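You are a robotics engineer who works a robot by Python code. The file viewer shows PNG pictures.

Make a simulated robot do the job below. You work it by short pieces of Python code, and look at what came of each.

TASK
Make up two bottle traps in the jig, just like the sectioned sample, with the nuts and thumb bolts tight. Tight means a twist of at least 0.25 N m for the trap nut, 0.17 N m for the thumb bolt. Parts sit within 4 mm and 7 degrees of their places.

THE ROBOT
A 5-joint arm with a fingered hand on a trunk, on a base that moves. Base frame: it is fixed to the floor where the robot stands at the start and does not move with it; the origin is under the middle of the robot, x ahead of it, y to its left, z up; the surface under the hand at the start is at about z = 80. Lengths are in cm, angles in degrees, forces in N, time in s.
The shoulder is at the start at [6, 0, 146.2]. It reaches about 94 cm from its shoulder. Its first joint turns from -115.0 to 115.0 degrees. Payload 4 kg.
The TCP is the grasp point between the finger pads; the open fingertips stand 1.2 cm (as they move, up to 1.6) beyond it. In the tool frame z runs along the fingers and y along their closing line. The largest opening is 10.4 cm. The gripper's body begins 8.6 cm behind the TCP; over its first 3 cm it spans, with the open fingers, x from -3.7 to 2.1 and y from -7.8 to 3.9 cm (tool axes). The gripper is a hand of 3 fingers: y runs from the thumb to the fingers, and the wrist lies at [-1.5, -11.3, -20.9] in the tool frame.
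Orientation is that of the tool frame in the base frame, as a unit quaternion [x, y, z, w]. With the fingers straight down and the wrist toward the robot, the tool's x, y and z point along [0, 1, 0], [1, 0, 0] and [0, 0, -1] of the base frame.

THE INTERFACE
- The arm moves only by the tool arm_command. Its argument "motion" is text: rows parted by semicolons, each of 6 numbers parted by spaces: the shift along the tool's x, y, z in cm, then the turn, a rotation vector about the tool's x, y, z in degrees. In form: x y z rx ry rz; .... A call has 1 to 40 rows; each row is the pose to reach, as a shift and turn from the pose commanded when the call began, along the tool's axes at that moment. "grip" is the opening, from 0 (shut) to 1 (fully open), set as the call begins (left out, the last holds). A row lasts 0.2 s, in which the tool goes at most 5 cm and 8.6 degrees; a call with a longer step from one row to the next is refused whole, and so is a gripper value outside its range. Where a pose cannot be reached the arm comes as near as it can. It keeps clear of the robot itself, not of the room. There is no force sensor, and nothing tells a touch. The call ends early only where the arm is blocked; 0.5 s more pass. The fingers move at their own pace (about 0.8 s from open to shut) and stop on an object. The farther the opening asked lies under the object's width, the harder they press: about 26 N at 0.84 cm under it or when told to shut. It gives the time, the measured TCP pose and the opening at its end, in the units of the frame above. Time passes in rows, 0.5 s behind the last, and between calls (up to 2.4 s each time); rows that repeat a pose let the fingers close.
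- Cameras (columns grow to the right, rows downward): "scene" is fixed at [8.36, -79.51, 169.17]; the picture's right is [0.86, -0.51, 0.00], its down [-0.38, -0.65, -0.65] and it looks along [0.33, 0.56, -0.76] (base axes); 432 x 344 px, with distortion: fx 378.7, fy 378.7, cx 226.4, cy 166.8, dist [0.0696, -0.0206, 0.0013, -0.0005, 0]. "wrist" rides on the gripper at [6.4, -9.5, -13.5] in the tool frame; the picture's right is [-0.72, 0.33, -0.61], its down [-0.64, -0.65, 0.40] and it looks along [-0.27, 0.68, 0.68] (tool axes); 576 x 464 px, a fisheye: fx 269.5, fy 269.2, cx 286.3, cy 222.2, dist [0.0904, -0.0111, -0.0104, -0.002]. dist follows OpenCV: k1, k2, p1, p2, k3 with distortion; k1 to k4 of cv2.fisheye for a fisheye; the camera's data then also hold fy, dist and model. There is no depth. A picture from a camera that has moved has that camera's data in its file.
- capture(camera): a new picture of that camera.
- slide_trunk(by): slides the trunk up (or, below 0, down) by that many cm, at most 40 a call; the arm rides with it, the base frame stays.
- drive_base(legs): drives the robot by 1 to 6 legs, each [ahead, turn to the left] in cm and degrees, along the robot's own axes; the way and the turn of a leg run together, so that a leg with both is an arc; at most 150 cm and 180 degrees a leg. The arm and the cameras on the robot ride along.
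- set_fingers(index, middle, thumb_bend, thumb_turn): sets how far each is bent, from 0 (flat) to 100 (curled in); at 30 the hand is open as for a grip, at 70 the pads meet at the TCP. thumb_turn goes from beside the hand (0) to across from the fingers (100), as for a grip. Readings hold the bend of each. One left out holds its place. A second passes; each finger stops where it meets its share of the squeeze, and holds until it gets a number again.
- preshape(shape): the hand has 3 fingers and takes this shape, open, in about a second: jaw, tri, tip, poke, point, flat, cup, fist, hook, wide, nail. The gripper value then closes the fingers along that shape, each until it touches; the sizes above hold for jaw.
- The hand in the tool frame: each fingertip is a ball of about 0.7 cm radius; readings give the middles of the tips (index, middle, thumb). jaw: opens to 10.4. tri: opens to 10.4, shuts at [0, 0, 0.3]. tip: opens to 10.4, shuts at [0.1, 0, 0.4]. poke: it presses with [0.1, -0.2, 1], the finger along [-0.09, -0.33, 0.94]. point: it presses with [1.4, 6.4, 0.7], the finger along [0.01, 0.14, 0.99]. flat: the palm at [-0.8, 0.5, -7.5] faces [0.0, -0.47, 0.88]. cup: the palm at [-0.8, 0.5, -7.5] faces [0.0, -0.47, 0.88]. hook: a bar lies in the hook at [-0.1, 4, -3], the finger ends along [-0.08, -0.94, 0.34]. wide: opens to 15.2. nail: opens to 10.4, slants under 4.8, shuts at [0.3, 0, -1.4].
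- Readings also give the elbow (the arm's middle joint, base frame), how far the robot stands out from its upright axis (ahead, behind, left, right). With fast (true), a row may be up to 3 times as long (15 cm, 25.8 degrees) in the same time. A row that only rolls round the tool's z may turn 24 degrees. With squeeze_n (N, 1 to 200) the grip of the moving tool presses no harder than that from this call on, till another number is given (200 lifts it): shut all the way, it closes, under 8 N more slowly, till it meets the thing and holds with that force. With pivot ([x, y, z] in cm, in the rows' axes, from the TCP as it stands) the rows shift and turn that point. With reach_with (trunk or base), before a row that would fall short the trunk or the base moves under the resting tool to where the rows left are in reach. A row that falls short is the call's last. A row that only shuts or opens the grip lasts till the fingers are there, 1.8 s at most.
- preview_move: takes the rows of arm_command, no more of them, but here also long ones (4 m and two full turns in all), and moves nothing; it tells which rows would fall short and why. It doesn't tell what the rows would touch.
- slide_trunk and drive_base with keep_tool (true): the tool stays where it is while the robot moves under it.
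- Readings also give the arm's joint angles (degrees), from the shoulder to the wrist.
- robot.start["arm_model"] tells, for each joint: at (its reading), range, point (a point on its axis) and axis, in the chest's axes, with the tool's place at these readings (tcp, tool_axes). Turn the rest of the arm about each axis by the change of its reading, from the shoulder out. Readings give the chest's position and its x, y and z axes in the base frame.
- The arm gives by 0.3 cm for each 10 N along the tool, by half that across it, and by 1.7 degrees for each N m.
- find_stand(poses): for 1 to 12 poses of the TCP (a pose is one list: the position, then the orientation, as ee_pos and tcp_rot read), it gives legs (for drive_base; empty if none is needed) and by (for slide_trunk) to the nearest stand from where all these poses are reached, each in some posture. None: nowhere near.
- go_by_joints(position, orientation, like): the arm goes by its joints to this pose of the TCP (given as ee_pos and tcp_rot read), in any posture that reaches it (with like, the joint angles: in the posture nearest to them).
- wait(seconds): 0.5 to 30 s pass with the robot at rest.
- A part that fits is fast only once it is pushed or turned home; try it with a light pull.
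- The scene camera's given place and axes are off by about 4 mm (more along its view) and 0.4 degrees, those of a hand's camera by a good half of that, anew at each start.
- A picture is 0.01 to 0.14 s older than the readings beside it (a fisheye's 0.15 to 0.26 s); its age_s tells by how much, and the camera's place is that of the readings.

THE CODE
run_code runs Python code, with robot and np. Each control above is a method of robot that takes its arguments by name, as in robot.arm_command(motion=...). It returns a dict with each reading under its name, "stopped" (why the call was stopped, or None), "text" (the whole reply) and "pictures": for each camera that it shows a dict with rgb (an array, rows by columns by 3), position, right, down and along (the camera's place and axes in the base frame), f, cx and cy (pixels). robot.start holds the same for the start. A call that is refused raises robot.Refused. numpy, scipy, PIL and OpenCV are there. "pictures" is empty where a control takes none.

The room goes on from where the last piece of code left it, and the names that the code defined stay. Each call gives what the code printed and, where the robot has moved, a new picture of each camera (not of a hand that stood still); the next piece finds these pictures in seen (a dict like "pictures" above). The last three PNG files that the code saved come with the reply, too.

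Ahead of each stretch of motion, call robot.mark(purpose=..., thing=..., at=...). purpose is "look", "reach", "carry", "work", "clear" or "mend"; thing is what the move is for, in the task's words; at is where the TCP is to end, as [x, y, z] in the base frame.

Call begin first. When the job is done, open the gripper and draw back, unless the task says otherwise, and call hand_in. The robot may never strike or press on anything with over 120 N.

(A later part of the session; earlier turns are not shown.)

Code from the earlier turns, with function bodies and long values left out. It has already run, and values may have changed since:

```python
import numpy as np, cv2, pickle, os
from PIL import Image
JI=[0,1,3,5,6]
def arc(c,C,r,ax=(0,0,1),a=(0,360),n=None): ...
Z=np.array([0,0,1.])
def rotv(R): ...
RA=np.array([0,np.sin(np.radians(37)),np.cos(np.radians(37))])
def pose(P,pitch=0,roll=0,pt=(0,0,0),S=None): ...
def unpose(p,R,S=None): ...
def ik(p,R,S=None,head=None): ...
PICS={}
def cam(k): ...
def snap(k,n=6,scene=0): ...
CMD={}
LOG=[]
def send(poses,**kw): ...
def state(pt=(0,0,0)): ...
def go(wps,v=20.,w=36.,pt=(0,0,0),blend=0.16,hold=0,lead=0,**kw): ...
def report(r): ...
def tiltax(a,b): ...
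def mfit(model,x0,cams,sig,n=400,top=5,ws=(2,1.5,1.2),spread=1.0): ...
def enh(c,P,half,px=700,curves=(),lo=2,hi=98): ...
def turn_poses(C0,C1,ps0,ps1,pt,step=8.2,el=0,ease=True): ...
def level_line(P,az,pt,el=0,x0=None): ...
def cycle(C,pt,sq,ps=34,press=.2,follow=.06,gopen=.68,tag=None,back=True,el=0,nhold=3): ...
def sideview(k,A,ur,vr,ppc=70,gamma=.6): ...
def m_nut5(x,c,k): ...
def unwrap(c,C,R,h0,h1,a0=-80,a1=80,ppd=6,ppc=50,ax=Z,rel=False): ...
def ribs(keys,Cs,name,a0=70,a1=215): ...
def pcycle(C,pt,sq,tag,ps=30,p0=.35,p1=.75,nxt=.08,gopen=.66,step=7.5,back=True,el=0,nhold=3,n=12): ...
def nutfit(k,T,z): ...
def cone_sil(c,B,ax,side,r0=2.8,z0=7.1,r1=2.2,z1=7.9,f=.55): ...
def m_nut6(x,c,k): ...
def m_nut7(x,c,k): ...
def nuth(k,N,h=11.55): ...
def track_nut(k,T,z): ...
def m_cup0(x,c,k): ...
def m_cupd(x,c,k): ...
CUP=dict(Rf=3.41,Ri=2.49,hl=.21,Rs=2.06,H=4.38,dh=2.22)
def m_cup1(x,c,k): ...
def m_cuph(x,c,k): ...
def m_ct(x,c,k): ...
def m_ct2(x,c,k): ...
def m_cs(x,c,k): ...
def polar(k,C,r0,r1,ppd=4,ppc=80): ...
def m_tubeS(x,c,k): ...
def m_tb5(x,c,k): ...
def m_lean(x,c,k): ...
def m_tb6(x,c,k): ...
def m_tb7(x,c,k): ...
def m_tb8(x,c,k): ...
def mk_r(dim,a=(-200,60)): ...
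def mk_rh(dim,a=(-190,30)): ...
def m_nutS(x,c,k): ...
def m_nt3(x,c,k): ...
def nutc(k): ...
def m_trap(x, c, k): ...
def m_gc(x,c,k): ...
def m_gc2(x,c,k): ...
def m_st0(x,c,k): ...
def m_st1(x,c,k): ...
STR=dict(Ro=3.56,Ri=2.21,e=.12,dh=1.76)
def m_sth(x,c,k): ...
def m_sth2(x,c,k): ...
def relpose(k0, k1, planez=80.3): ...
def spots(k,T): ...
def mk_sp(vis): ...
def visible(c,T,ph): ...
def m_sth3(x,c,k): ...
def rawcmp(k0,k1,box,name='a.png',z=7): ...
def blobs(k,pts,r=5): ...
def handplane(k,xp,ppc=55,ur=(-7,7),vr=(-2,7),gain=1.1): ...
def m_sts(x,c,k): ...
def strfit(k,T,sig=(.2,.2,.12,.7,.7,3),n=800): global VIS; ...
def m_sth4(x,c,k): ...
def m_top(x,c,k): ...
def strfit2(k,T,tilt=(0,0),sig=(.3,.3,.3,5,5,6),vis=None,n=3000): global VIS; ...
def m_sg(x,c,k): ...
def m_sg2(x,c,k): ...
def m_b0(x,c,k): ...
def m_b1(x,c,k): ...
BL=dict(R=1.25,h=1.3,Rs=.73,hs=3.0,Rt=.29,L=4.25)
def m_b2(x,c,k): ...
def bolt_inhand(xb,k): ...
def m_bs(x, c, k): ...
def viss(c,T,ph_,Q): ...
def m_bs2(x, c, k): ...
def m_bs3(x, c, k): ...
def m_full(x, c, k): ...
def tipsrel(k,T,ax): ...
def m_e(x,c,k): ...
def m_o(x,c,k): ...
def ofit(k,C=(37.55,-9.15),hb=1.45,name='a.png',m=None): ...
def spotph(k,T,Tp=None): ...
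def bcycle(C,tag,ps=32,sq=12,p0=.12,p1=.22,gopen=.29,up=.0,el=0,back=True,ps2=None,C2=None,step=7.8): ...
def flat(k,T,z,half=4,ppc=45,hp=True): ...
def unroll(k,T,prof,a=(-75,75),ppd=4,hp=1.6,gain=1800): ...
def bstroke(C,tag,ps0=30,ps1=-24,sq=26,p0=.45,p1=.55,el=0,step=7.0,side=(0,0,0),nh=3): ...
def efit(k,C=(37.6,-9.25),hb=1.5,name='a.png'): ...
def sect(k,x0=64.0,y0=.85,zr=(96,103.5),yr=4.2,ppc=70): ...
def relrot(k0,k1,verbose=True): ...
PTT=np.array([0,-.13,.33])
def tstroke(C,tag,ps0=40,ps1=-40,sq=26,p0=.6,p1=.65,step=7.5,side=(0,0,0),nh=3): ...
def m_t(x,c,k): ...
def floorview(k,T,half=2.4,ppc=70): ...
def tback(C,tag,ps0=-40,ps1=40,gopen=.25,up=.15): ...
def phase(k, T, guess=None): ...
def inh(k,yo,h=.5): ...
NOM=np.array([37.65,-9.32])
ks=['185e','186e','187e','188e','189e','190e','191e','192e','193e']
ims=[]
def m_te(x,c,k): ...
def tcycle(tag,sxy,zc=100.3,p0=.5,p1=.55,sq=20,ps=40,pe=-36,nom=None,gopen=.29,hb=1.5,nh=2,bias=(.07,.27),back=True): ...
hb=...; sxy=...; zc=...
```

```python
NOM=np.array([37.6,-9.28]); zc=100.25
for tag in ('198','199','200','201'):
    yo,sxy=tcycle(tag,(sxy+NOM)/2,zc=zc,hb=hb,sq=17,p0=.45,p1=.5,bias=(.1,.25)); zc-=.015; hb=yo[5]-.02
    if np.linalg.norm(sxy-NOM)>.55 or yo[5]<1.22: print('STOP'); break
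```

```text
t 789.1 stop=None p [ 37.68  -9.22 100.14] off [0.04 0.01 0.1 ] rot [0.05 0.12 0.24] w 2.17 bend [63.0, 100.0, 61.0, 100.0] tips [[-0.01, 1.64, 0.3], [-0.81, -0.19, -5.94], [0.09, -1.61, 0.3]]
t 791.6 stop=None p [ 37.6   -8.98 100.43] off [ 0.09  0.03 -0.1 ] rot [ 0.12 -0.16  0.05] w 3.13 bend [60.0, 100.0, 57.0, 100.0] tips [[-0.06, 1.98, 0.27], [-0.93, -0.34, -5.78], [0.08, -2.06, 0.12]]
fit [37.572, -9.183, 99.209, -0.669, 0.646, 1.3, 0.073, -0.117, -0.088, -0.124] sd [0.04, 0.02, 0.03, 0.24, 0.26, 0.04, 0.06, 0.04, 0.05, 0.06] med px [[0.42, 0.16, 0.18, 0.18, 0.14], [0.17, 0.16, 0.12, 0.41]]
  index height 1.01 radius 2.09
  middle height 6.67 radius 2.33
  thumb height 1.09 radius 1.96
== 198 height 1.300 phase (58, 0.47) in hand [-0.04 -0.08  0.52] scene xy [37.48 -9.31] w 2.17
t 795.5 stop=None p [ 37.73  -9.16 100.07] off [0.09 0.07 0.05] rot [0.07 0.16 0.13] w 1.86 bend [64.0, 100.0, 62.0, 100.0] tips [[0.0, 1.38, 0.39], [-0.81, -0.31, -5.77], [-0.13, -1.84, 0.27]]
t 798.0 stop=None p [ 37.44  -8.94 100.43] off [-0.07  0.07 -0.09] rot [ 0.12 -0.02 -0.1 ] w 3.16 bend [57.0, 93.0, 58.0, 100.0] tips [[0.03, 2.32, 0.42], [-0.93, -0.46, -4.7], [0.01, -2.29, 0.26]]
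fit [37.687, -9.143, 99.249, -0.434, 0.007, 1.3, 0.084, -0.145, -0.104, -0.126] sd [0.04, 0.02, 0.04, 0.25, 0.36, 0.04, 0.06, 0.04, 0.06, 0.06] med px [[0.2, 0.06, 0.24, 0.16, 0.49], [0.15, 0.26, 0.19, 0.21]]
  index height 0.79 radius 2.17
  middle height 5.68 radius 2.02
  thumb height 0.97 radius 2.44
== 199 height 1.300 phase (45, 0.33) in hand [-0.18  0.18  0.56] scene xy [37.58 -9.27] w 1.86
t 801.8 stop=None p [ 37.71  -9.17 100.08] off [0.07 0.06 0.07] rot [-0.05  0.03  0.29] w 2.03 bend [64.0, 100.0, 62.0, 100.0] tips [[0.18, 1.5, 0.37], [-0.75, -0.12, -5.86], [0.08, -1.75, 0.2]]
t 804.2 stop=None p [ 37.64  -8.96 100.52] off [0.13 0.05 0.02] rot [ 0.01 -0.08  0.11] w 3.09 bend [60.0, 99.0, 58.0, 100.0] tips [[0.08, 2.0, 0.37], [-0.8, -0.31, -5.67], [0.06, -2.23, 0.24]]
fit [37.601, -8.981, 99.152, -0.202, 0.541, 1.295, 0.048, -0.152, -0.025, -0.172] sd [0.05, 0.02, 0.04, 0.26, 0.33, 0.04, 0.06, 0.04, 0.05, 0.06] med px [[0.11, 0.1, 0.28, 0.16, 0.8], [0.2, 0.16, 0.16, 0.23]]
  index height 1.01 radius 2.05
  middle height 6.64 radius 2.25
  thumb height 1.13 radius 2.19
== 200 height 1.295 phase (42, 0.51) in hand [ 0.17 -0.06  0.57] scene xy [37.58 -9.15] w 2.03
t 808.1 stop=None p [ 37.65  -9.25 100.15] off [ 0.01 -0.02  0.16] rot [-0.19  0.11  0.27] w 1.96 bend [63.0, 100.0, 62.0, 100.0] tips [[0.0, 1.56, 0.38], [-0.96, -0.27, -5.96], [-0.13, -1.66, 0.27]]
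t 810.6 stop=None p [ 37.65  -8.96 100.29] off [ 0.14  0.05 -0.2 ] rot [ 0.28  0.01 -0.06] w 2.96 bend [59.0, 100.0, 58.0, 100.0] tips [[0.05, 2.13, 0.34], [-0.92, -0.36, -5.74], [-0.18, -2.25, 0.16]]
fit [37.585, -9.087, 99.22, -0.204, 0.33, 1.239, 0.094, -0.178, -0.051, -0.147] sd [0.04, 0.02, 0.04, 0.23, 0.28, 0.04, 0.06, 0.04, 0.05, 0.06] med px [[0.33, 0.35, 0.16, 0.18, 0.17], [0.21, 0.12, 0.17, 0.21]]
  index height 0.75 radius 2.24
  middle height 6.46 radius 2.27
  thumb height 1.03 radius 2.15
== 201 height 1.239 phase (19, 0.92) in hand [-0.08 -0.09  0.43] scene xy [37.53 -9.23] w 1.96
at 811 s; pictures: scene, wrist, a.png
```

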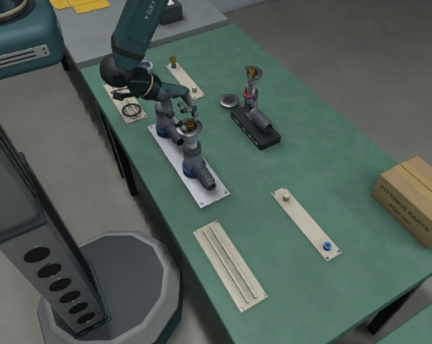

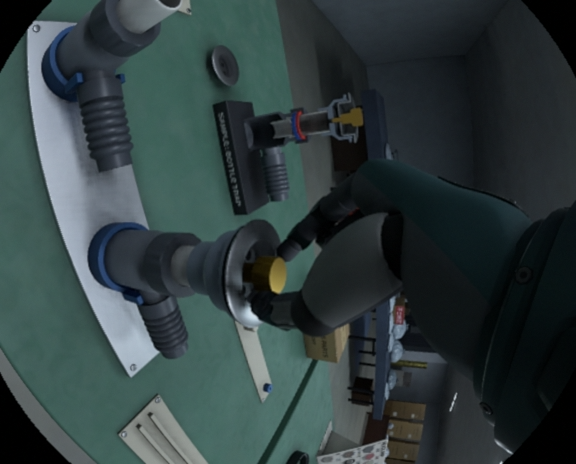

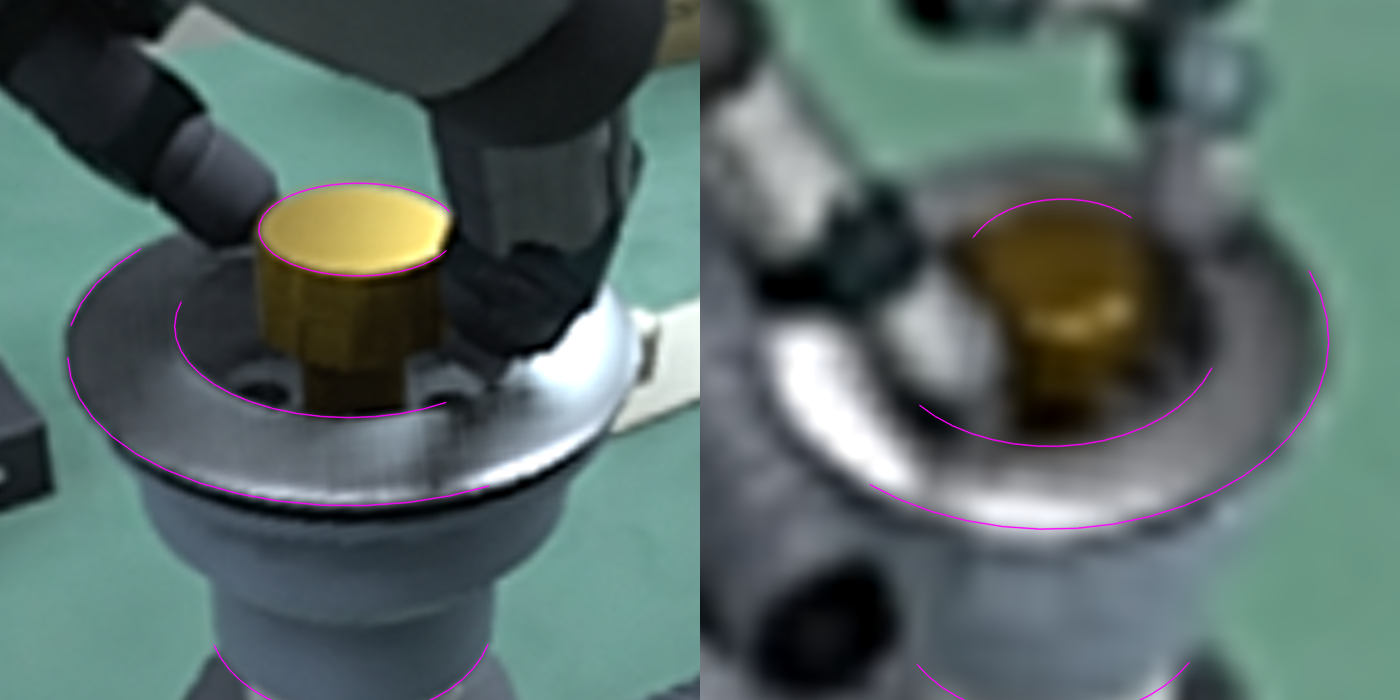

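```python
NOM=np.array([37.56,-9.25]); zc=100.2
for tag in ('202','203'):
    yo,sxy=tcycle(tag,(sxy+NOM)/2,zc=zc,hb=1.23,sq=17,p0=.45,p1=.5,bias=(.1,.25))
    if np.linalg.norm(sxy-NOM)>.55: print('STOP'); break
ks=['197e','198e','199e','200e','201e','202e','203e']; ims=[]
for k in ks:
    yy=mfit(m_te,np.r_[37.65,-9.2,99.24,1.3],[cam(k)],sig=[.5,.5,.04,.15],n=1000,top=5); ims.append(floorview(k,yy[:3]))
ims.append(floorview('203',yo[:3]))
Image.fromarray(np.vstack([np.hstack(ims[i:i+4]) for i in (0,4)])).save('b.png')
```

```text
t 814.5 stop=None p [37.7  -9.28 99.99] off [ 0.1  -0.08  0.  ] rot [0.01 0.3  0.15] w 2.13 bend [64.0, 100.0, 62.0, 100.0] tips [[0.02, 1.54, 0.24], [-0.84, -0.18, -5.87], [0.0, -1.68, 0.21]]
t 817.0 stop=None p [ 37.66  -8.91 100.3 ] off [ 0.19  0.07 -0.18] rot [ 0.08  0.13 -0.16] w 2.91 bend [60.0, 94.0, 59.0, 100.0] tips [[-0.01, 2.01, 0.31], [-0.92, -0.49, -4.8], [-0.08, -2.1, 0.22]]
fit [37.644, -9.289, 99.254, -0.457, -0.379, 1.231, 0.087, -0.098, -0.051, -0.059] sd [0.04, 0.02, 0.03, 0.23, 0.24, 0.04, 0.06, 0.04, 0.05, 0.06] med px [[0.3, 0.06, 0.2, 0.25, 0.14], [0.15, 0.18, 0.47, 0.18]]
  index height 0.76 radius 2.18
  middle height 5.62 radius 2.11
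  thumb height 0.92 radius 1.95
== 202 height 1.231 phase (15, 1.14) in hand [-0.24 -0.11  0.52] scene xy [37.59 -9.35] w 2.13
t 821.0 stop=None p [ 37.63  -9.13 100.02] off [0.03 0.07 0.03] rot [0.22 0.11 0.01] w 2.27 bend [63.0, 100.0, 62.0, 100.0] tips [[0.01, 1.54, 0.28], [-0.84, -0.21, -5.89], [-0.14, -1.58, 0.13]]
t 823.5 stop=None p [ 37.61  -8.89 100.33] off [ 0.14  0.09 -0.15] rot [0.14 0.13 0.13] w 3.05 bend [61.0, 100.0, 57.0, 100.0] tips [[0.03, 1.88, 0.3], [-0.84, -0.21, -5.89], [-0.07, -1.98, 0.14]]
fit [37.736, -9.117, 99.248, -0.091, 0.455, 1.209, 0.089, -0.143, -0.105, -0.15] sd [0.04, 0.02, 0.04, 0.24, 0.29, 0.04, 0.06, 0.04, 0.05, 0.06] med px [[0.32, 0.14, 0.22, 0.11, 0.28], [0.21, 0.25, 0.18, 0.22]]
  index height 0.81 radius 1.85
  middle height 6.56 radius 2.58
  thumb height 1.00 radius 2.02
== 203 height 1.209 phase (57, 0.43) in hand [-0.16  0.07  0.54] scene xy [37.63 -9.27] w 2.27
fit [38.241, -8.782, 99.247, 1.467] sd [0.02, 0.02, 0.04, 0.04] med px [[0.41, 0.32, 0.33, 0.19]]
fit [38.161, -8.889, 99.249, 1.375] sd [0.02, 0.02, 0.04, 0.04] med px [[0.3, 0.28, 0.43, 0.17]]
fit [37.884, -8.897, 99.245, 1.34] sd [0.02, 0.02, 0.04, 0.04] med px [[0.41, 0.26, 0.47, 0.14]]
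fit [38.023, -8.804, 99.243, 1.309] sd [0.02, 0.02, 0.04, 0.04] med px [[0.4, 0.13, 0.22, 0.25]]
fit [37.946, -8.903, 99.247, 1.307] sd [0.02, 0.02, 0.04, 0.04] med px [[0.34, 0.41, 0.43, 0.15]]
fit [38.127, -8.924, 99.232, 1.274] sd [0.02, 0.02, 0.04, 0.04] med px [[0.34, 0.21, 0.36, 0.49]]
fit [38.126, -9.093, 99.251, 1.304] sd [0.02, 0.02, 0.04, 0.04] med px [[0.22, 0.55, 0.43, 0.12]]
at 823 s; pictures: scene, wrist, a.png, b.png
```

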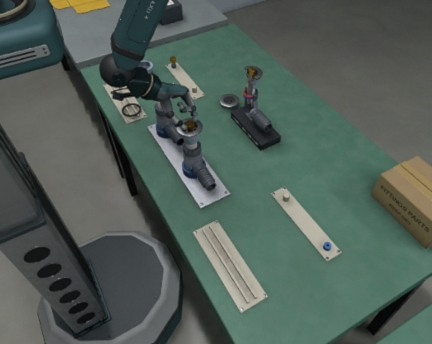

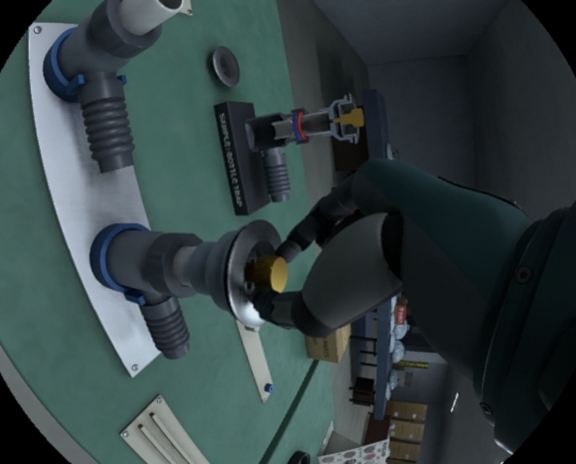

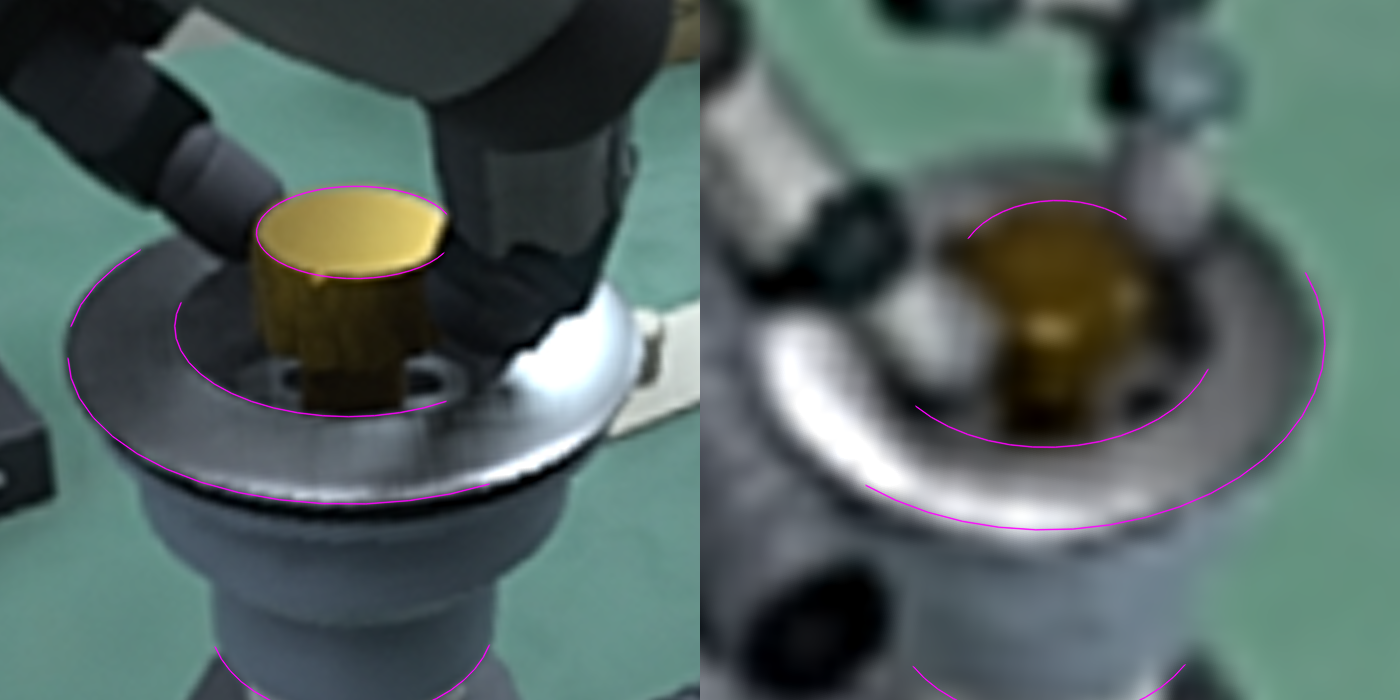

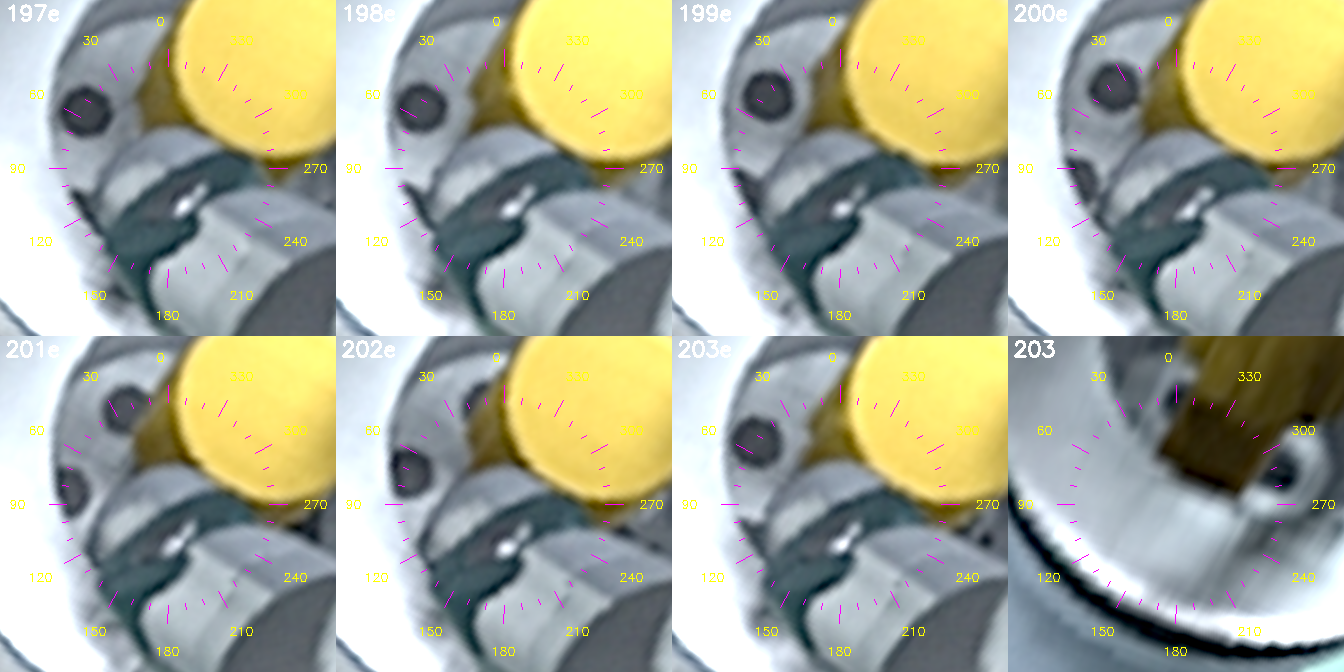

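```python
S0=state(PTT); PTB=np.array([-.25,-.08,.35])
U=np.r_[sxy+[-.08,.13],101.7]; a0=unpose(*pose(U,0,0,PTB))[0]; v=level_line(U,a0+18,PTB)
r=go([(S0[:3]+[0,0,1.3],*S0[3:]),(U+pose(U,*v,PTB)[1]@(PTT-PTB),*v)],v=6,pt=PTT)
r=robot.preshape(shape='jaw'); report(r)
CB=np.r_[U[:2],100.27]
r=go([(CB,*v)],v=4,pt=PTB,grip=.29,lead=2)
snap('204',12,scene=16)
def m_o2(x,c,k):
    T=np.array(x[:3]); ax=tiltax(x[3],x[4]); Tp=T+x[5]*ax+[x[6],x[7],0]; R=BL['R']; D=STR
    if c['model']=='radial':
        o=np.array([x[8],x[9],0]); Tp=Tp+o; T=T+o
        return [arc(c,Tp,R,ax,(135,235)),arc(c,T-.12*ax,3.56,ax,(-55,90)),arc(c,T,2.18,ax,(-50,60)),arc(c,T-5*ax,CUP['Rs'],ax,(-60,60))]
    return [arc(c,Tp-.05*ax,R-.03,ax,(-240,30)),arc(c,T-.12*ax,3.55,ax,(-125,-90)),arc(c,T-.2*ax,3.55,ax,(-80,25)),arc(c,T,D['Ri'],ax,(-110,10)),arc(c,T-5*ax,CUP['Rs'],ax,(-70,70))]
yo=ofit('204',(37.65,-9.12),1.25,m=m_o2); print(phase('204',yo),'in hand',inh('204',yo,.35),'scene',yo[:2]+yo[8:])
Image.fromarray(floorview('204',yo[:3],ppc=110)).save('b.png')
```

```text
t 825.8 stop=None p [ 37.68  -8.75 101.73] off [ 0.05  0.07 -0.26] rot [0.16 0.28 0.  ] w 2.81 bend [57.0, 93.0, 59.0, 100.0] tips [[0.02, 2.19, 0.38], [-0.96, -0.4, -4.66], [-0.04, -2.34, 0.38]]
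t 826.7 stop=None p [ 37.68  -8.75 101.72] off [ 0.05  0.07 -0.27] rot [0.15 0.29 0.09] w 9.90 bend [31.0, 36.0, 31.0, 98.0] tips [[0.54, 5.79, 0.32], [-1.14, 5.09, 0.45], [-0.03, -5.82, 0.18]]
t 830.0 stop=None p [ 37.89  -8.68 100.47] off [ 0.26  0.14 -0.09] rot [-0.01 -0.03  0.12] w 3.02 bend [58.0, 59.0, 58.0, 100.0] tips [[0.64, 2.3, 0.41], [-1.04, 2.22, 0.37], [0.03, -2.27, 0.33]]
fit [37.792, -9.118, 99.222, -0.757, 0.245, 1.125, 0.016, -0.076, -0.087, -0.157] sd [0.03, 0.02, 0.05, 0.27, 0.25, 0.05, 0.05, 0.04, 0.05, 0.07] med px [[0.15, 0.15, 0.13, 0.17, 0.14], [0.21, 0.16, 0.05, 0.09]]
  index height 0.69 radius 2.60
  middle height 1.07 radius 2.42
  thumb height 0.95 radius 2.20
(44, 0.3) in hand [-0.4  -0.09  0.57] scene [37.7  -9.27]
at 830 s; pictures: scene, wrist, a.png, b.png
```

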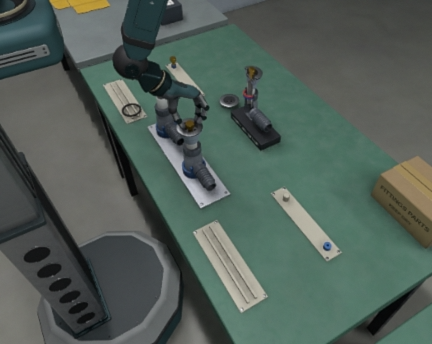

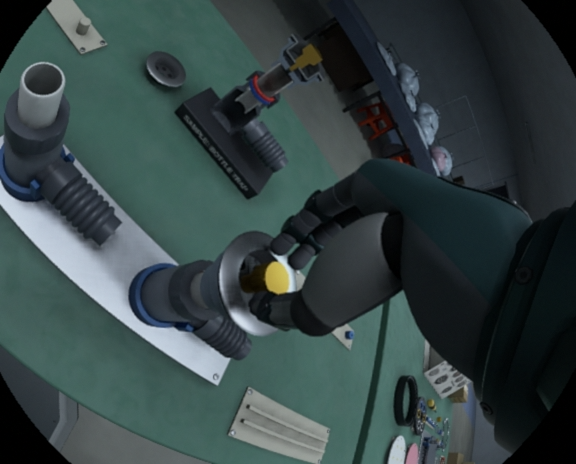

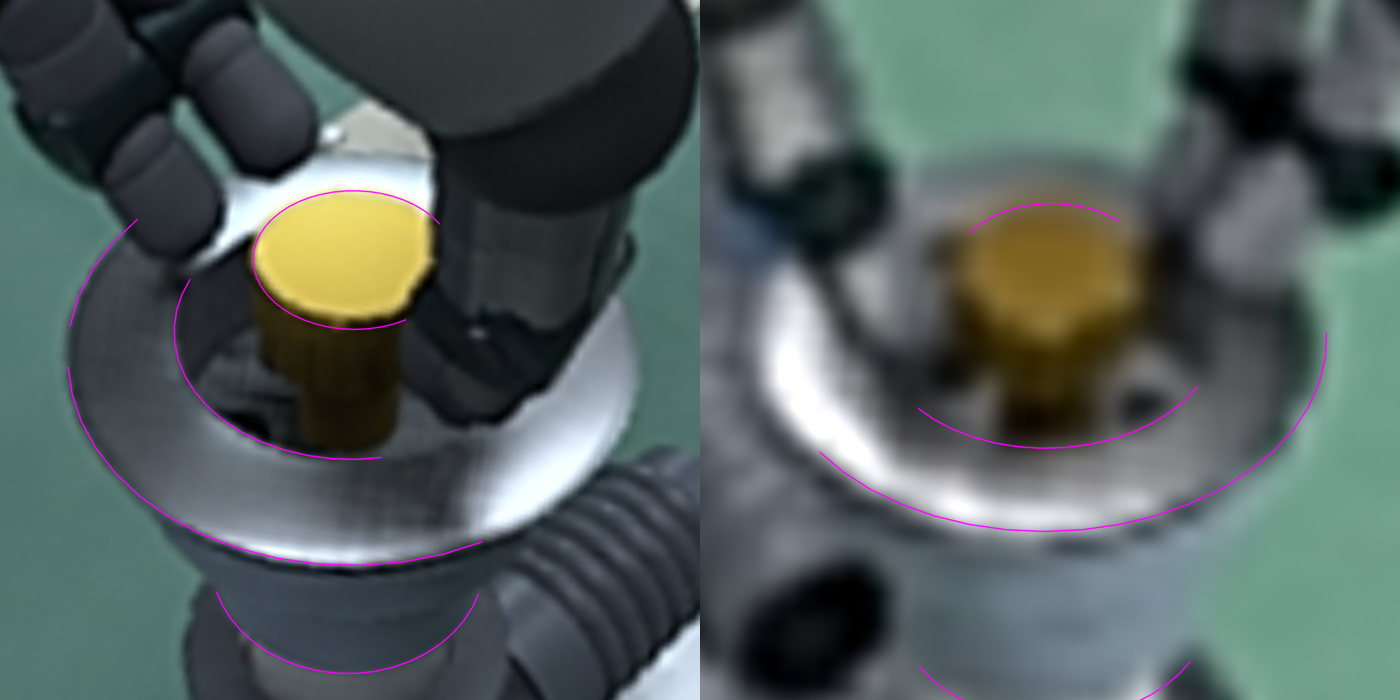

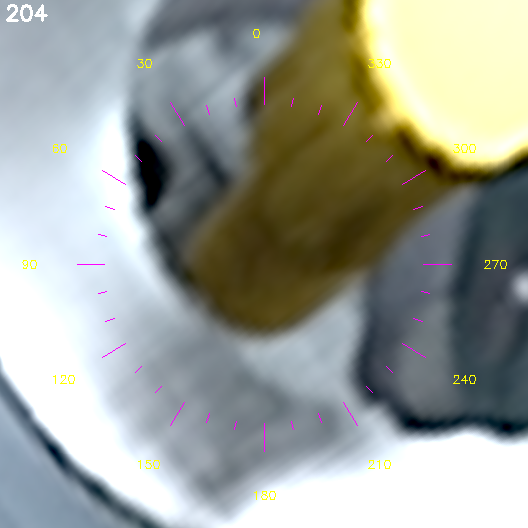

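```python
v0=state(PTB)[3:]; C=CB+[-.05,-.1,-.08]
W=turn_poses(C-.55*Z,C-.6*Z,18,-12,PTB,step=4)
r=send([pose(C,*v0,PTB)]*4+[pose(C-.3*Z,*v0,PTB),pose(C-.55*Z,*v0,PTB)]+W,grip=.10,squeeze_n=40)
snap('205',12,scene=16)
ye=ofit('205',(37.65,-9.15),1.2,m=m_t); print(phase('205',ye),'in hand',inh('205',ye,.45),'scene',ye[:2]+ye[8:])
Image.fromarray(floorview('205',ye[:3],ppc=110)).save('b.png')
```

```text
t 833.7 stop=None p [ 37.73  -9.31 100.21] off [ 0.06 -0.2   0.24] rot [-0.24 -0.01  0.14] w 1.72 bend [66.0, 67.0, 62.0, 100.0] tips [[0.68, 1.41, 0.3], [-1.18, 1.17, 0.28], [-0.05, -1.7, 0.2]]
fit [37.525, -9.39, 99.251, -0.024, -1.016, 1.266, -0.014, 0.055, 0.034, -0.14] sd [0.03, 0.03, 0.05, 0.65, 0.66, 0.06, 0.04, 0.04, 0.05, 0.07] med px [[0.2, 0.74, 0.31, 0.14], [0.14, 0.06, 0.18, 0.38]]
  index height 0.76 radius 1.78
  middle height 0.55 radius 1.61
  thumb height 0.73 radius 1.58
(49, 0.98) in hand [-0.16 -0.17  0.12] scene [37.56 -9.53]
at 834 s; pictures: scene, wrist, a.png, b.png
```

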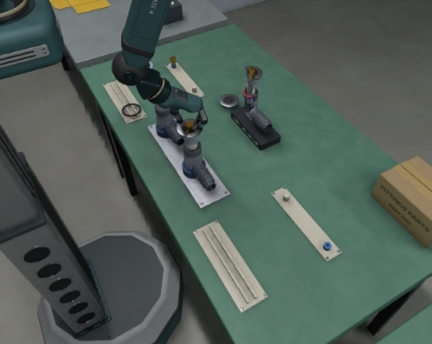

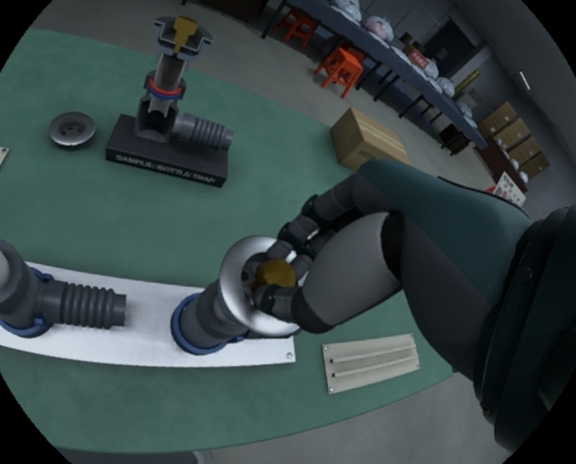

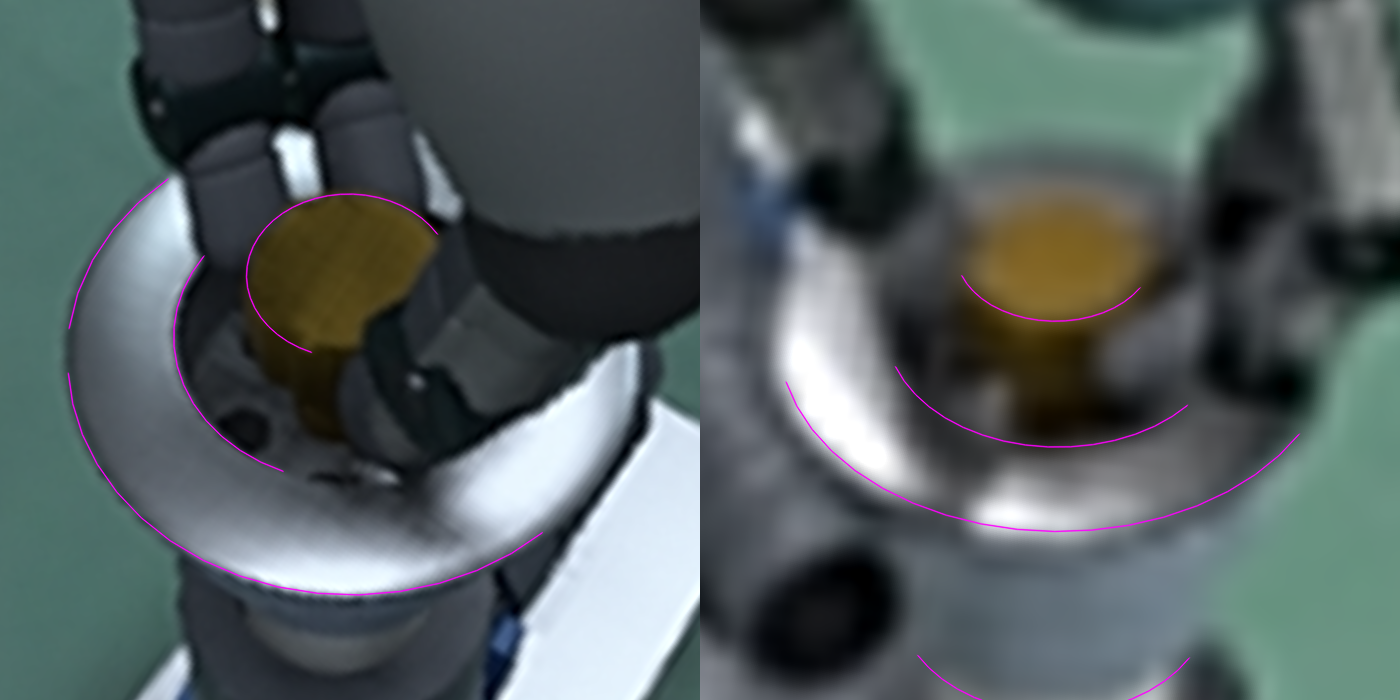

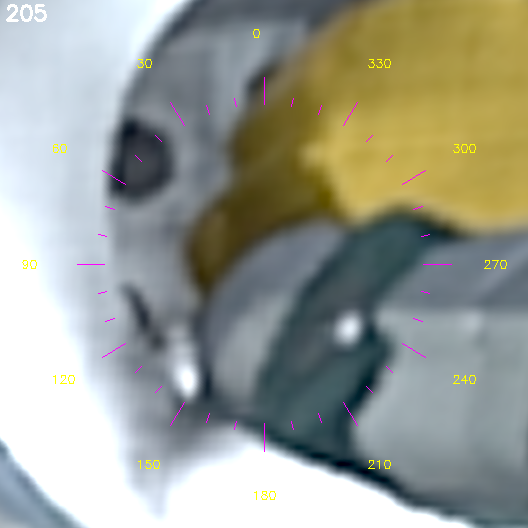

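```python
def psi_now(pt):
    a0=unpose(*pose(state(pt)[:3],0,0,pt))[0]; y_=CMD['R'][:,1]; return np.degrees(np.arctan2(y_[1],y_[0]))-a0
def jback(C,ps=20,gopen=.26,up=.25):
    S0=state(PTB); U=np.r_[S0[:2],C[2]+up]
    return send([pose(U,*S0[3:],PTB)]*2+turn_poses(U,C,psi_now(PTB),ps,PTB,step=13),grip=gopen,fast=True)
def jstroke(C,tag,pe=-20,p=.6,step=5.5,g=.10,side=(0,0,0),hb=1.25,Cfit=(37.6,-9.25)):
    v0=state(PTB)[3:]; sd=np.array(side,float)
    W=turn_poses(C-(p-.05)*Z+sd,C-p*Z+sd,psi_now(PTB),pe,PTB,step=step)
    ns=max(2,int(np.linalg.norm(sd)/.4)+1)
    r=send([pose(C,*v0,PTB)]*3+[pose(C+(sd-(p-.05)*Z)*(i+1)/ns,*v0,PTB) for i in range(ns)]+W,grip=g,squeeze_n=40)
    snap(tag,10,scene=12)
    ye=ofit(tag,Cfit,hb,m=m_t); print('==',tag,phase(tag,ye),'in hand',inh(tag,ye,.45),'scene',ye[:2]+ye[8:])
    Image.fromarray(floorview(tag,ye[:3],ppc=110)).save('b.png'); return ye
C=np.array([37.5,-9.15,100.2])
jback(C)
ye=jstroke(C,'206')
```

```text
t 835.4 stop=None p [ 37.82  -8.87 100.51] off [ 0.25 -0.05  0.03] rot [-0.04 -0.37  0.31] w 2.87 bend [61.0, 60.0, 59.0, 100.0] tips [[0.52, 1.95, 0.26], [-1.1, 2.09, 0.38], [-0.02, -2.2, 0.31]]
t 839.1 stop=None p [ 37.7   -9.48 100.07] off [ 0.04 -0.4   0.07] rot [-0.54  0.05  0.65] w 1.68 bend [64.0, 68.0, 62.0, 100.0] tips [[0.83, 1.47, 0.39], [-1.08, 1.19, 0.14], [0.15, -1.81, 0.35]]
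fit [37.674, -9.238, 99.248, -0.112, -0.939, 1.267, -0.015, 0.092, 0.08, -0.145] sd [0.03, 0.02, 0.06, 0.68, 0.69, 0.06, 0.04, 0.04, 0.05, 0.07] med px [[0.28, 0.73, 0.35, 0.11], [0.21, 0.1, 0.26, 0.4]]
  index height 0.65 radius 1.79
  middle height 0.47 radius 1.80
  thumb height 0.49 radius 1.64
== 206 (48, 1.1) in hand [ 0.22 -0.23  0.06] scene [37.75 -9.38]
at 839 s; pictures: scene, wrist, a.png, b.png
```

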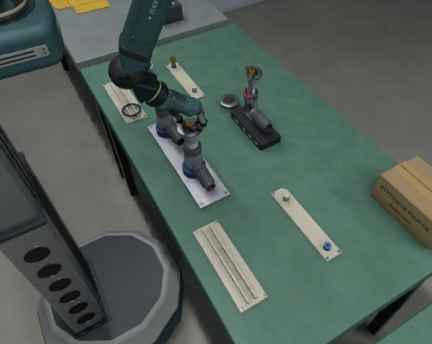

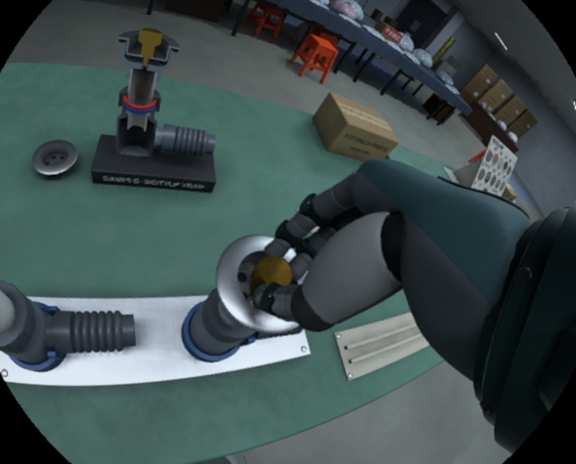

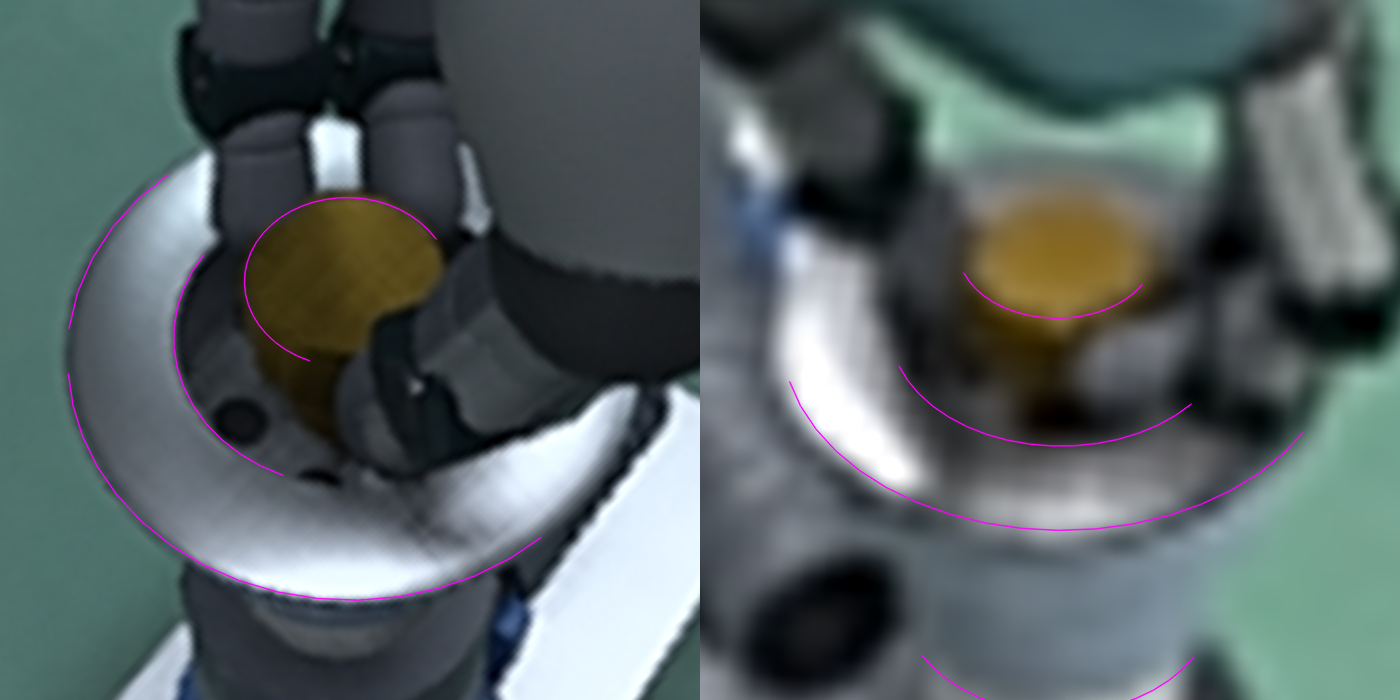

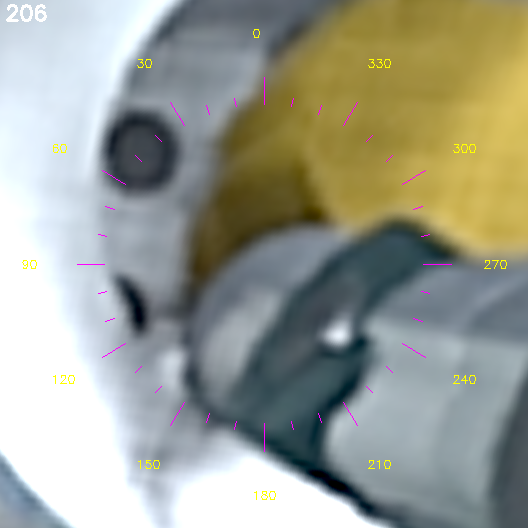

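```python
for c_,s_ in LOG:
    if s_['t']>645 or 275<s_['t']<290 or 520<s_['t']<536:
        q=np.array(s_['joint angles'])[JI]; qc=ik(c_['p'],c_['R'],S=np.array(s_['chest position'])*0+np.array([6.05,-.07,s_['chest position'][2]]),head=-.1)
        dr=rotv(s_['R']@c_['R'].T)
        print('%.0f'%s_['t'],s_['shape'],'w%.1f'%s_['gripper_width'],'roll %4.0f'%qc[4],'dq',np.round(q-qc,1),'rot',np.round(dr,2),'rollpart %.2f'%(dr@(c_['R']@RA)),'off',np.round(s_['p']-c_['p'],2))
```

```text
2 roll    5 dq [-0.4 -0.1 -0.3  0.3 -0.2] rot [-0.16  0.03  0.74] rollpart -0.69 off [ 0.2   0.33 -0.03]
288 jaw w8.8 roll    1 dq [ 0.3  0.1 -0.4  0.4 -0.1] rot [-0.02  0.08  0.05] rollpart -0.07 off [ 0.1  -0.08 -0.06]
521 jaw w6.9 roll  -39 dq [ 0.2  0.3 -0.4  0.2 -0.2] rot [-0.22  0.03 -0.07] rollpart -0.08 off [ 0.07 -0.05 -0.04]
526 jaw w4.4 roll   41 dq [ 0.1  0.  -0.1  0.3 -0.4] rot [-0.38  0.23  0.32] rollpart -0.45 off [-0.1   0.1  -0.01]
529 jaw w6.9 roll  -39 dq [ 0.2  0.2 -0.3 -0.2 -0.4] rot [-0.12 -0.22  0.27] rollpart -0.32 off [ 0.11 -0.15  0.04]
533 jaw w4.2 roll   11 dq [-0.4  0.  -0.2 -0.  -0.4] rot [-0.17 -0.13  0.87] rollpart -0.81 off [0.   0.26 0.07]
535 jaw w6.2 roll   -0 dq [ 0.4  0.  -0.1  0.3 -0.1] rot [-0.02  0.16 -0.22] rollpart 0.19 off [-0.01 -0.14  0.08]
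646 jaw w1.6 roll    1 dq [ 0.1  0.3 -0.4  0.4  0.1] rot [ 0.11  0.3  -0.09] rollpart 0.07 off [ 0.04  0.   -0.09]
648 jaw w1.6 roll    1 dq [ 0.1  0.2 -0.4  0.4 -0.1] rot [-0.01  0.07  0.01] rollpart -0.03 off [ 0.17 -0.14 -0.1 ]
649 jaw w1.8 roll    1 dq [ 0.1 -0.4  0.1  0.6 -0. ] rot [-0.    0.07  0.01] rollpart -0.03 off [0.02 0.06 0.14]
651 jaw w1.8 roll   34 dq [ 0.2 -0.1 -0.   0.1 -0.5] rot [-0.26 -0.    0.13] rollpart -0.26 off [ 0.16 -0.11  0.03]
654 jaw w3.9 roll  -33 dq [-0.   0.1 -0.3  0.1 -0.1] rot [-0.03 -0.07  0.04] rollpart -0.04 off [0.05 0.01 0.06]
656 jaw w2.5 roll  -33 dq [ 0.1  0.1 -0.2  0.1 -0. ] rot [-0.04  0.08 -0.08] rollpart 0.03 off [ 0.06 -0.04 -0.04]
659 jaw w2.1 roll   34 dq [ 0.4  0.1 -0.2  0.  -0.3] rot [-0.07  0.07 -0.17] rollpart 0.06 off [-0.02 -0.22  0.01]
662 jaw w3.1 roll  -33 dq [ 0.   0.1 -0.2 -0.1 -0.3] rot [-0.18  0.01  0.15] rollpart -0.23 off [ 0.09  0.03 -0.06]
666 jaw w1.9 roll   34 dq [ 0.1  0.1 -0.3  0.7 -0.2] rot [0.09 0.3  0.02] rollpart -0.03 off [ 0.02 -0.07 -0.18]
668 jaw w3.2 roll  -33 dq [ 0.   0.2 -0.4 -0.   0.2] rot [ 0.12 -0.11 -0.05] rollpart 0.13 off [ 0.17  0.01 -0.12]
672 jaw w1.7 roll   34 dq [ 0.   0.1 -0.3  0.4  0.1] rot [ 0.29  0.14 -0.06] rollpart 0.19 off [ 0.04 -0.02 -0.07]
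674 jaw w3.1 roll  -33 dq [-0.1  0.2 -0.4 -0.1 -0.1] rot [-0.14 -0.17  0.2 ] rollpart -0.21 off [ 0.17 -0.02 -0.09]
678 jaw w1.6 roll   34 dq [ 0.  -0.  -0.3  0.7 -0.1] rot [0.28 0.11 0.07] rollpart 0.10 off [ 0.17 -0.1  -0.2 ]
680 jaw w2.9 roll  -33 dq [-0.1  0.1 -0.3 -0.1 -0.1] rot [-0.05 -0.24  0.21] rollpart -0.14 off [0.05 0.07 0.03]
684 jaw w1.4 roll   27 dq [ 0.1 -0.2  0.1  0.  -0.6] rot [-0.26  0.04  0.27] rollpart -0.37 off [0.03 0.06 0.08]
687 jaw w2.2 roll  -45 dq [-0.1  0.1 -0.5  0.7 -0.1] rot [0.15 0.23 0.25] rollpart -0.10 off [0.18 0.08 0.01]
691 tip w3.3 roll  -45 dq [ 0.   0.2 -0.4  0.4 -0.3] rot [-0.02  0.    0.28] rollpart -0.21 off [ 0.16 -0.02 -0.06]
694 tip w1.8 roll   11 dq [ 0.  -0.5 -0.   0.8 -0.3] rot [-0.04  0.38  0.42] rollpart -0.44 off [ 0.03 -0.04  0.15]
696 tip w2.7 roll  -45 dq [ 0.   0.1 -0.4  0.4 -0.2] rot [-0.04  0.14  0.23] rollpart -0.21 off [ 0.23 -0.02 -0.11]
698 tip w2.1 roll  -45 dq [-0.   0.4 -0.6  0.3 -0.1] rot [-0.01  0.22  0.22] rollpart -0.20 off [ 0.15  0.1  -0.33]
702 tip w1.8 roll   48 dq [ 0.1  0.  -0.3  0.4 -0.1] rot [ 0.06  0.05 -0.01] rollpart 0.03 off [ 0.18 -0.02 -0.01]
704 tip w2.5 roll  -45 dq [ 0.   0.4 -0.6  0.2 -0. ] rot [-0.   -0.08  0.06] rollpart -0.03 off [ 0.23 -0.05 -0.02]
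709 tip w1.9 roll   48 dq [ 0.1 -0.2 -0.1  0.4 -0.3] rot [-0.08  0.19  0.23] rollpart -0.27 off [0.07 0.01 0.13]
711 tip w3.2 roll  -45 dq [ 0.   0.  -0.4  0.5 -0.1] rot [0.17 0.24 0.03] rollpart 0.06 off [ 0.13  0.11 -0.13]
715 tip w2.2 roll   48 dq [-0.1 -0.1 -0.2  0.6 -0.1] rot [0.08 0.15 0.23] rollpart -0.14 off [ 0.02  0.09 -0.03]
717 tip w2.9 roll  -45 dq [-0.1  0.3 -0.4 -0.   0. ] rot [ 0.17 -0.16  0.13] rollpart 0.06 off [-0.01  0.08 -0.16]
722 tip w1.9 roll   47 dq [ 0.1 -0.3 -0.1  0.6 -0.3] rot [-0.06  0.25  0.19] rollpart -0.24 off [ 0.01 -0.02  0.03]
724 tip w3.1 roll  -45 dq [ 0.   0.3 -0.4 -0.  -0.3] rot [-0.19 -0.04  0.19] rollpart -0.26 off [ 0.1   0.11 -0.06]
728 tip w1.9 roll   48 dq [ 0.1 -0.1 -0.2  0.3  0.2] rot [ 0.17  0.08 -0.01] rollpart 0.10 off [ 0.2  -0.02  0.06]
731 tip w2.9 roll  -45 dq [ 0.   0.3 -0.4 -0.   0. ] rot [ 0.07 -0.12  0.05] rollpart 0.03 off [ 0.08  0.04 -0.08]
735 tip w1.7 roll   48 dq [-0.1 -0.1 -0.2  0.  -0. ] rot [ 0.06 -0.25  0.24] rollpart -0.05 off [0.07 0.06 0.21]
738 tip w3.1 roll  -45 dq [ 0.   0.1 -0.5  0.3 -0.3] rot [-0.15  0.07  0.23] rollpart -0.27 off [ 0.11  0.03 -0.17]
742 tip w1.0 roll   48 dq [ 0.  -0.3  0.2 -0.  -0.2] rot [-0.1  -0.06  0.19] rollpart -0.17 off [-0.06 -0.01  0.18]
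745 tip w3.2 roll  -45 dq [ 0.   0.2 -0.3  0.2 -0.2] rot [-0.07  0.18  0.28] rollpart -0.27 off [ 0.03  0.09 -0.21]
749 tip w2.0 roll   48 dq [-0.  -0.3 -0.1  0.6 -0.3] rot [-0.01  0.25  0.37] rollpart -0.32 off [ 0.17 -0.08  0.06]
751 tip w3.0 roll  -45 dq [ 0.   0.2 -0.4  0.1 -0.3] rot [-0.04 -0.01  0.17] rollpart -0.14 off [ 0.1   0.04 -0.21]
755 tip w1.7 roll   48 dq [ 0.1 -0.1 -0.1  0.2 -0.4] rot [-0.22  0.06  0.44] rollpart -0.46 off [-0.    0.01  0.03]
758 tip w2.9 roll  -45 dq [ 0.   0.2 -0.3  0.   0.1] rot [ 0.14 -0.    0.09] rollpart 0.04 off [ 0.16  0.2  -0.09]
762 tip w0.5 roll   43 dq [ 0.   0.  -0.3  0.6  0.1] rot [0.19 0.22 0.09] rollpart 0.01 off [ 0.05 -0.09 -0.16]
765 tip w3.2 roll  -46 dq [ 0.1  0.3 -0.4 -0.  -0.3] rot [-0.05  0.02  0.17] rollpart -0.15 off [ 0.17 -0.05 -0.21]
770 tip w1.9 roll   43 dq [ 0.  -0.1 -0.2  0.3 -0.2] rot [0.08 0.13 0.11] rollpart -0.06 off [ 0.1  -0.08  0.12]
772 tip w3.1 roll  -46 dq [ 0.1  0.3 -0.3 -0.1 -0.1] rot [-0.09 -0.25  0.15] rollpart -0.13 off [-0.05  0.06 -0.14]
776 tip w2.0 roll   43 dq [ 0.1 -0.1 -0.2  0.4 -0.1] rot [-0.01  0.03  0.14] rollpart -0.11 off [0.05 0.01 0.12]
778 tip w3.2 roll  -46 dq [ 0.1  0.1 -0.3  0.4  0. ] rot [0.09 0.16 0.  ] rollpart 0.03 off [ 0.11 -0.02 -0.07]
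782 tip w2.1 roll   43 dq [ 0.  -0.2 -0.   0.4 -0.3] rot [0.04 0.15 0.31] rollpart -0.24 off [-0.    0.08  0.04]
785 tip w3.2 roll  -46 dq [-0.   0.1 -0.4  0.3  0. ] rot [ 0.15 -0.15  0.07] rollpart 0.08 off [ 0.27 -0.14 -0.03]
789 tip w2.2 roll   43 dq [ 0.  -0.2 -0.1  0.5 -0.1] rot [0.05 0.12 0.24] rollpart -0.17 off [0.04 0.01 0.1 ]
792 tip w3.1 roll  -46 dq [ 0.   0.2 -0.4 -0.   0. ] rot [ 0.12 -0.16  0.05] rollpart 0.08 off [ 0.09  0.03 -0.1 ]
796 tip w1.9 roll   43 dq [ 0.  -0.4 -0.1  0.8 -0.2] rot [0.07 0.16 0.13] rollpart -0.09 off [0.09 0.07 0.05]
798 tip w3.2 roll  -46 dq [ 0.1  0.2 -0.2  0.1  0.2] rot [ 0.12 -0.02 -0.1 ] rollpart 0.16 off [-0.07  0.07 -0.09]
802 tip w2.0 roll   43 dq [ 0.  -0.1 -0.1  0.2 -0.2] rot [-0.05  0.03  0.29] rollpart -0.24 off [0.07 0.06 0.07]
804 tip w3.1 roll  -46 dq [ 0.   0.1 -0.3  0.1 -0.1] rot [ 0.01 -0.08  0.11] rollpart -0.06 off [0.13 0.05 0.02]
808 tip w2.0 roll   42 dq [ 0.  -0.2 -0.1  0.5 -0.2] rot [-0.19  0.11  0.27] rollpart -0.34 off [ 0.01 -0.02  0.16]
811 tip w3.0 roll  -46 dq [ 0.1  0.1 -0.4  0.4  0.1] rot [ 0.28  0.01 -0.06] rollpart 0.24 off [ 0.14  0.05 -0.2 ]
814 tip w2.1 roll   43 dq [ 0.  -0.2 -0.1  0.6 -0.2] rot [0.01 0.3  0.15] rollpart -0.17 off [ 0.1  -0.08  0.  ]
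817 tip w2.9 roll  -46 dq [ 0.   0.  -0.4  0.5  0.2] rot [ 0.08  0.13 -0.16] rollpart 0.15 off [ 0.19  0.07 -0.18]
821 tip w2.3 roll   43 dq [-0.1 -0.3 -0.1  0.6  0. ] rot [0.22 0.11 0.01] rollpart 0.11 off [0.03 0.07 0.03]
824 tip w3.0 roll  -46 dq [-0.1  0.  -0.3  0.5 -0. ] rot [0.14 0.13 0.13] rollpart -0.01 off [ 0.14  0.09 -0.15]
826 tip w2.8 roll  -20 dq [-0.1  0.4 -0.6  0.5 -0. ] rot [0.16 0.28 0.  ] rollpart 0.05 off [ 0.05  0.07 -0.26]
830 jaw w3.0 roll  -20 dq [-0.1 -0.1 -0.4  0.3  0.1] rot [-0.01 -0.03  0.12] rollpart -0.10 off [ 0.26  0.14 -0.09]
834 jaw w1.7 roll   13 dq [ 0.3 -0.5  0.1  0.4 -0.4] rot [-0.24 -0.01  0.14] rollpart -0.24 off [ 0.06 -0.2   0.24]
835 jaw w2.9 roll  -22 dq [ 0.   0.  -0.3  0.  -0.2] rot [-0.04 -0.37  0.31] rollpart -0.20 off [ 0.25 -0.05  0.03]
839 jaw w1.7 roll   22 dq [ 0.4 -0.3  0.   0.2 -1.1] rot [-0.54  0.05  0.65] rollpart -0.83 off [ 0.04 -0.4   0.07]
at 839 s; pictures: none, as the robot has not moved
```

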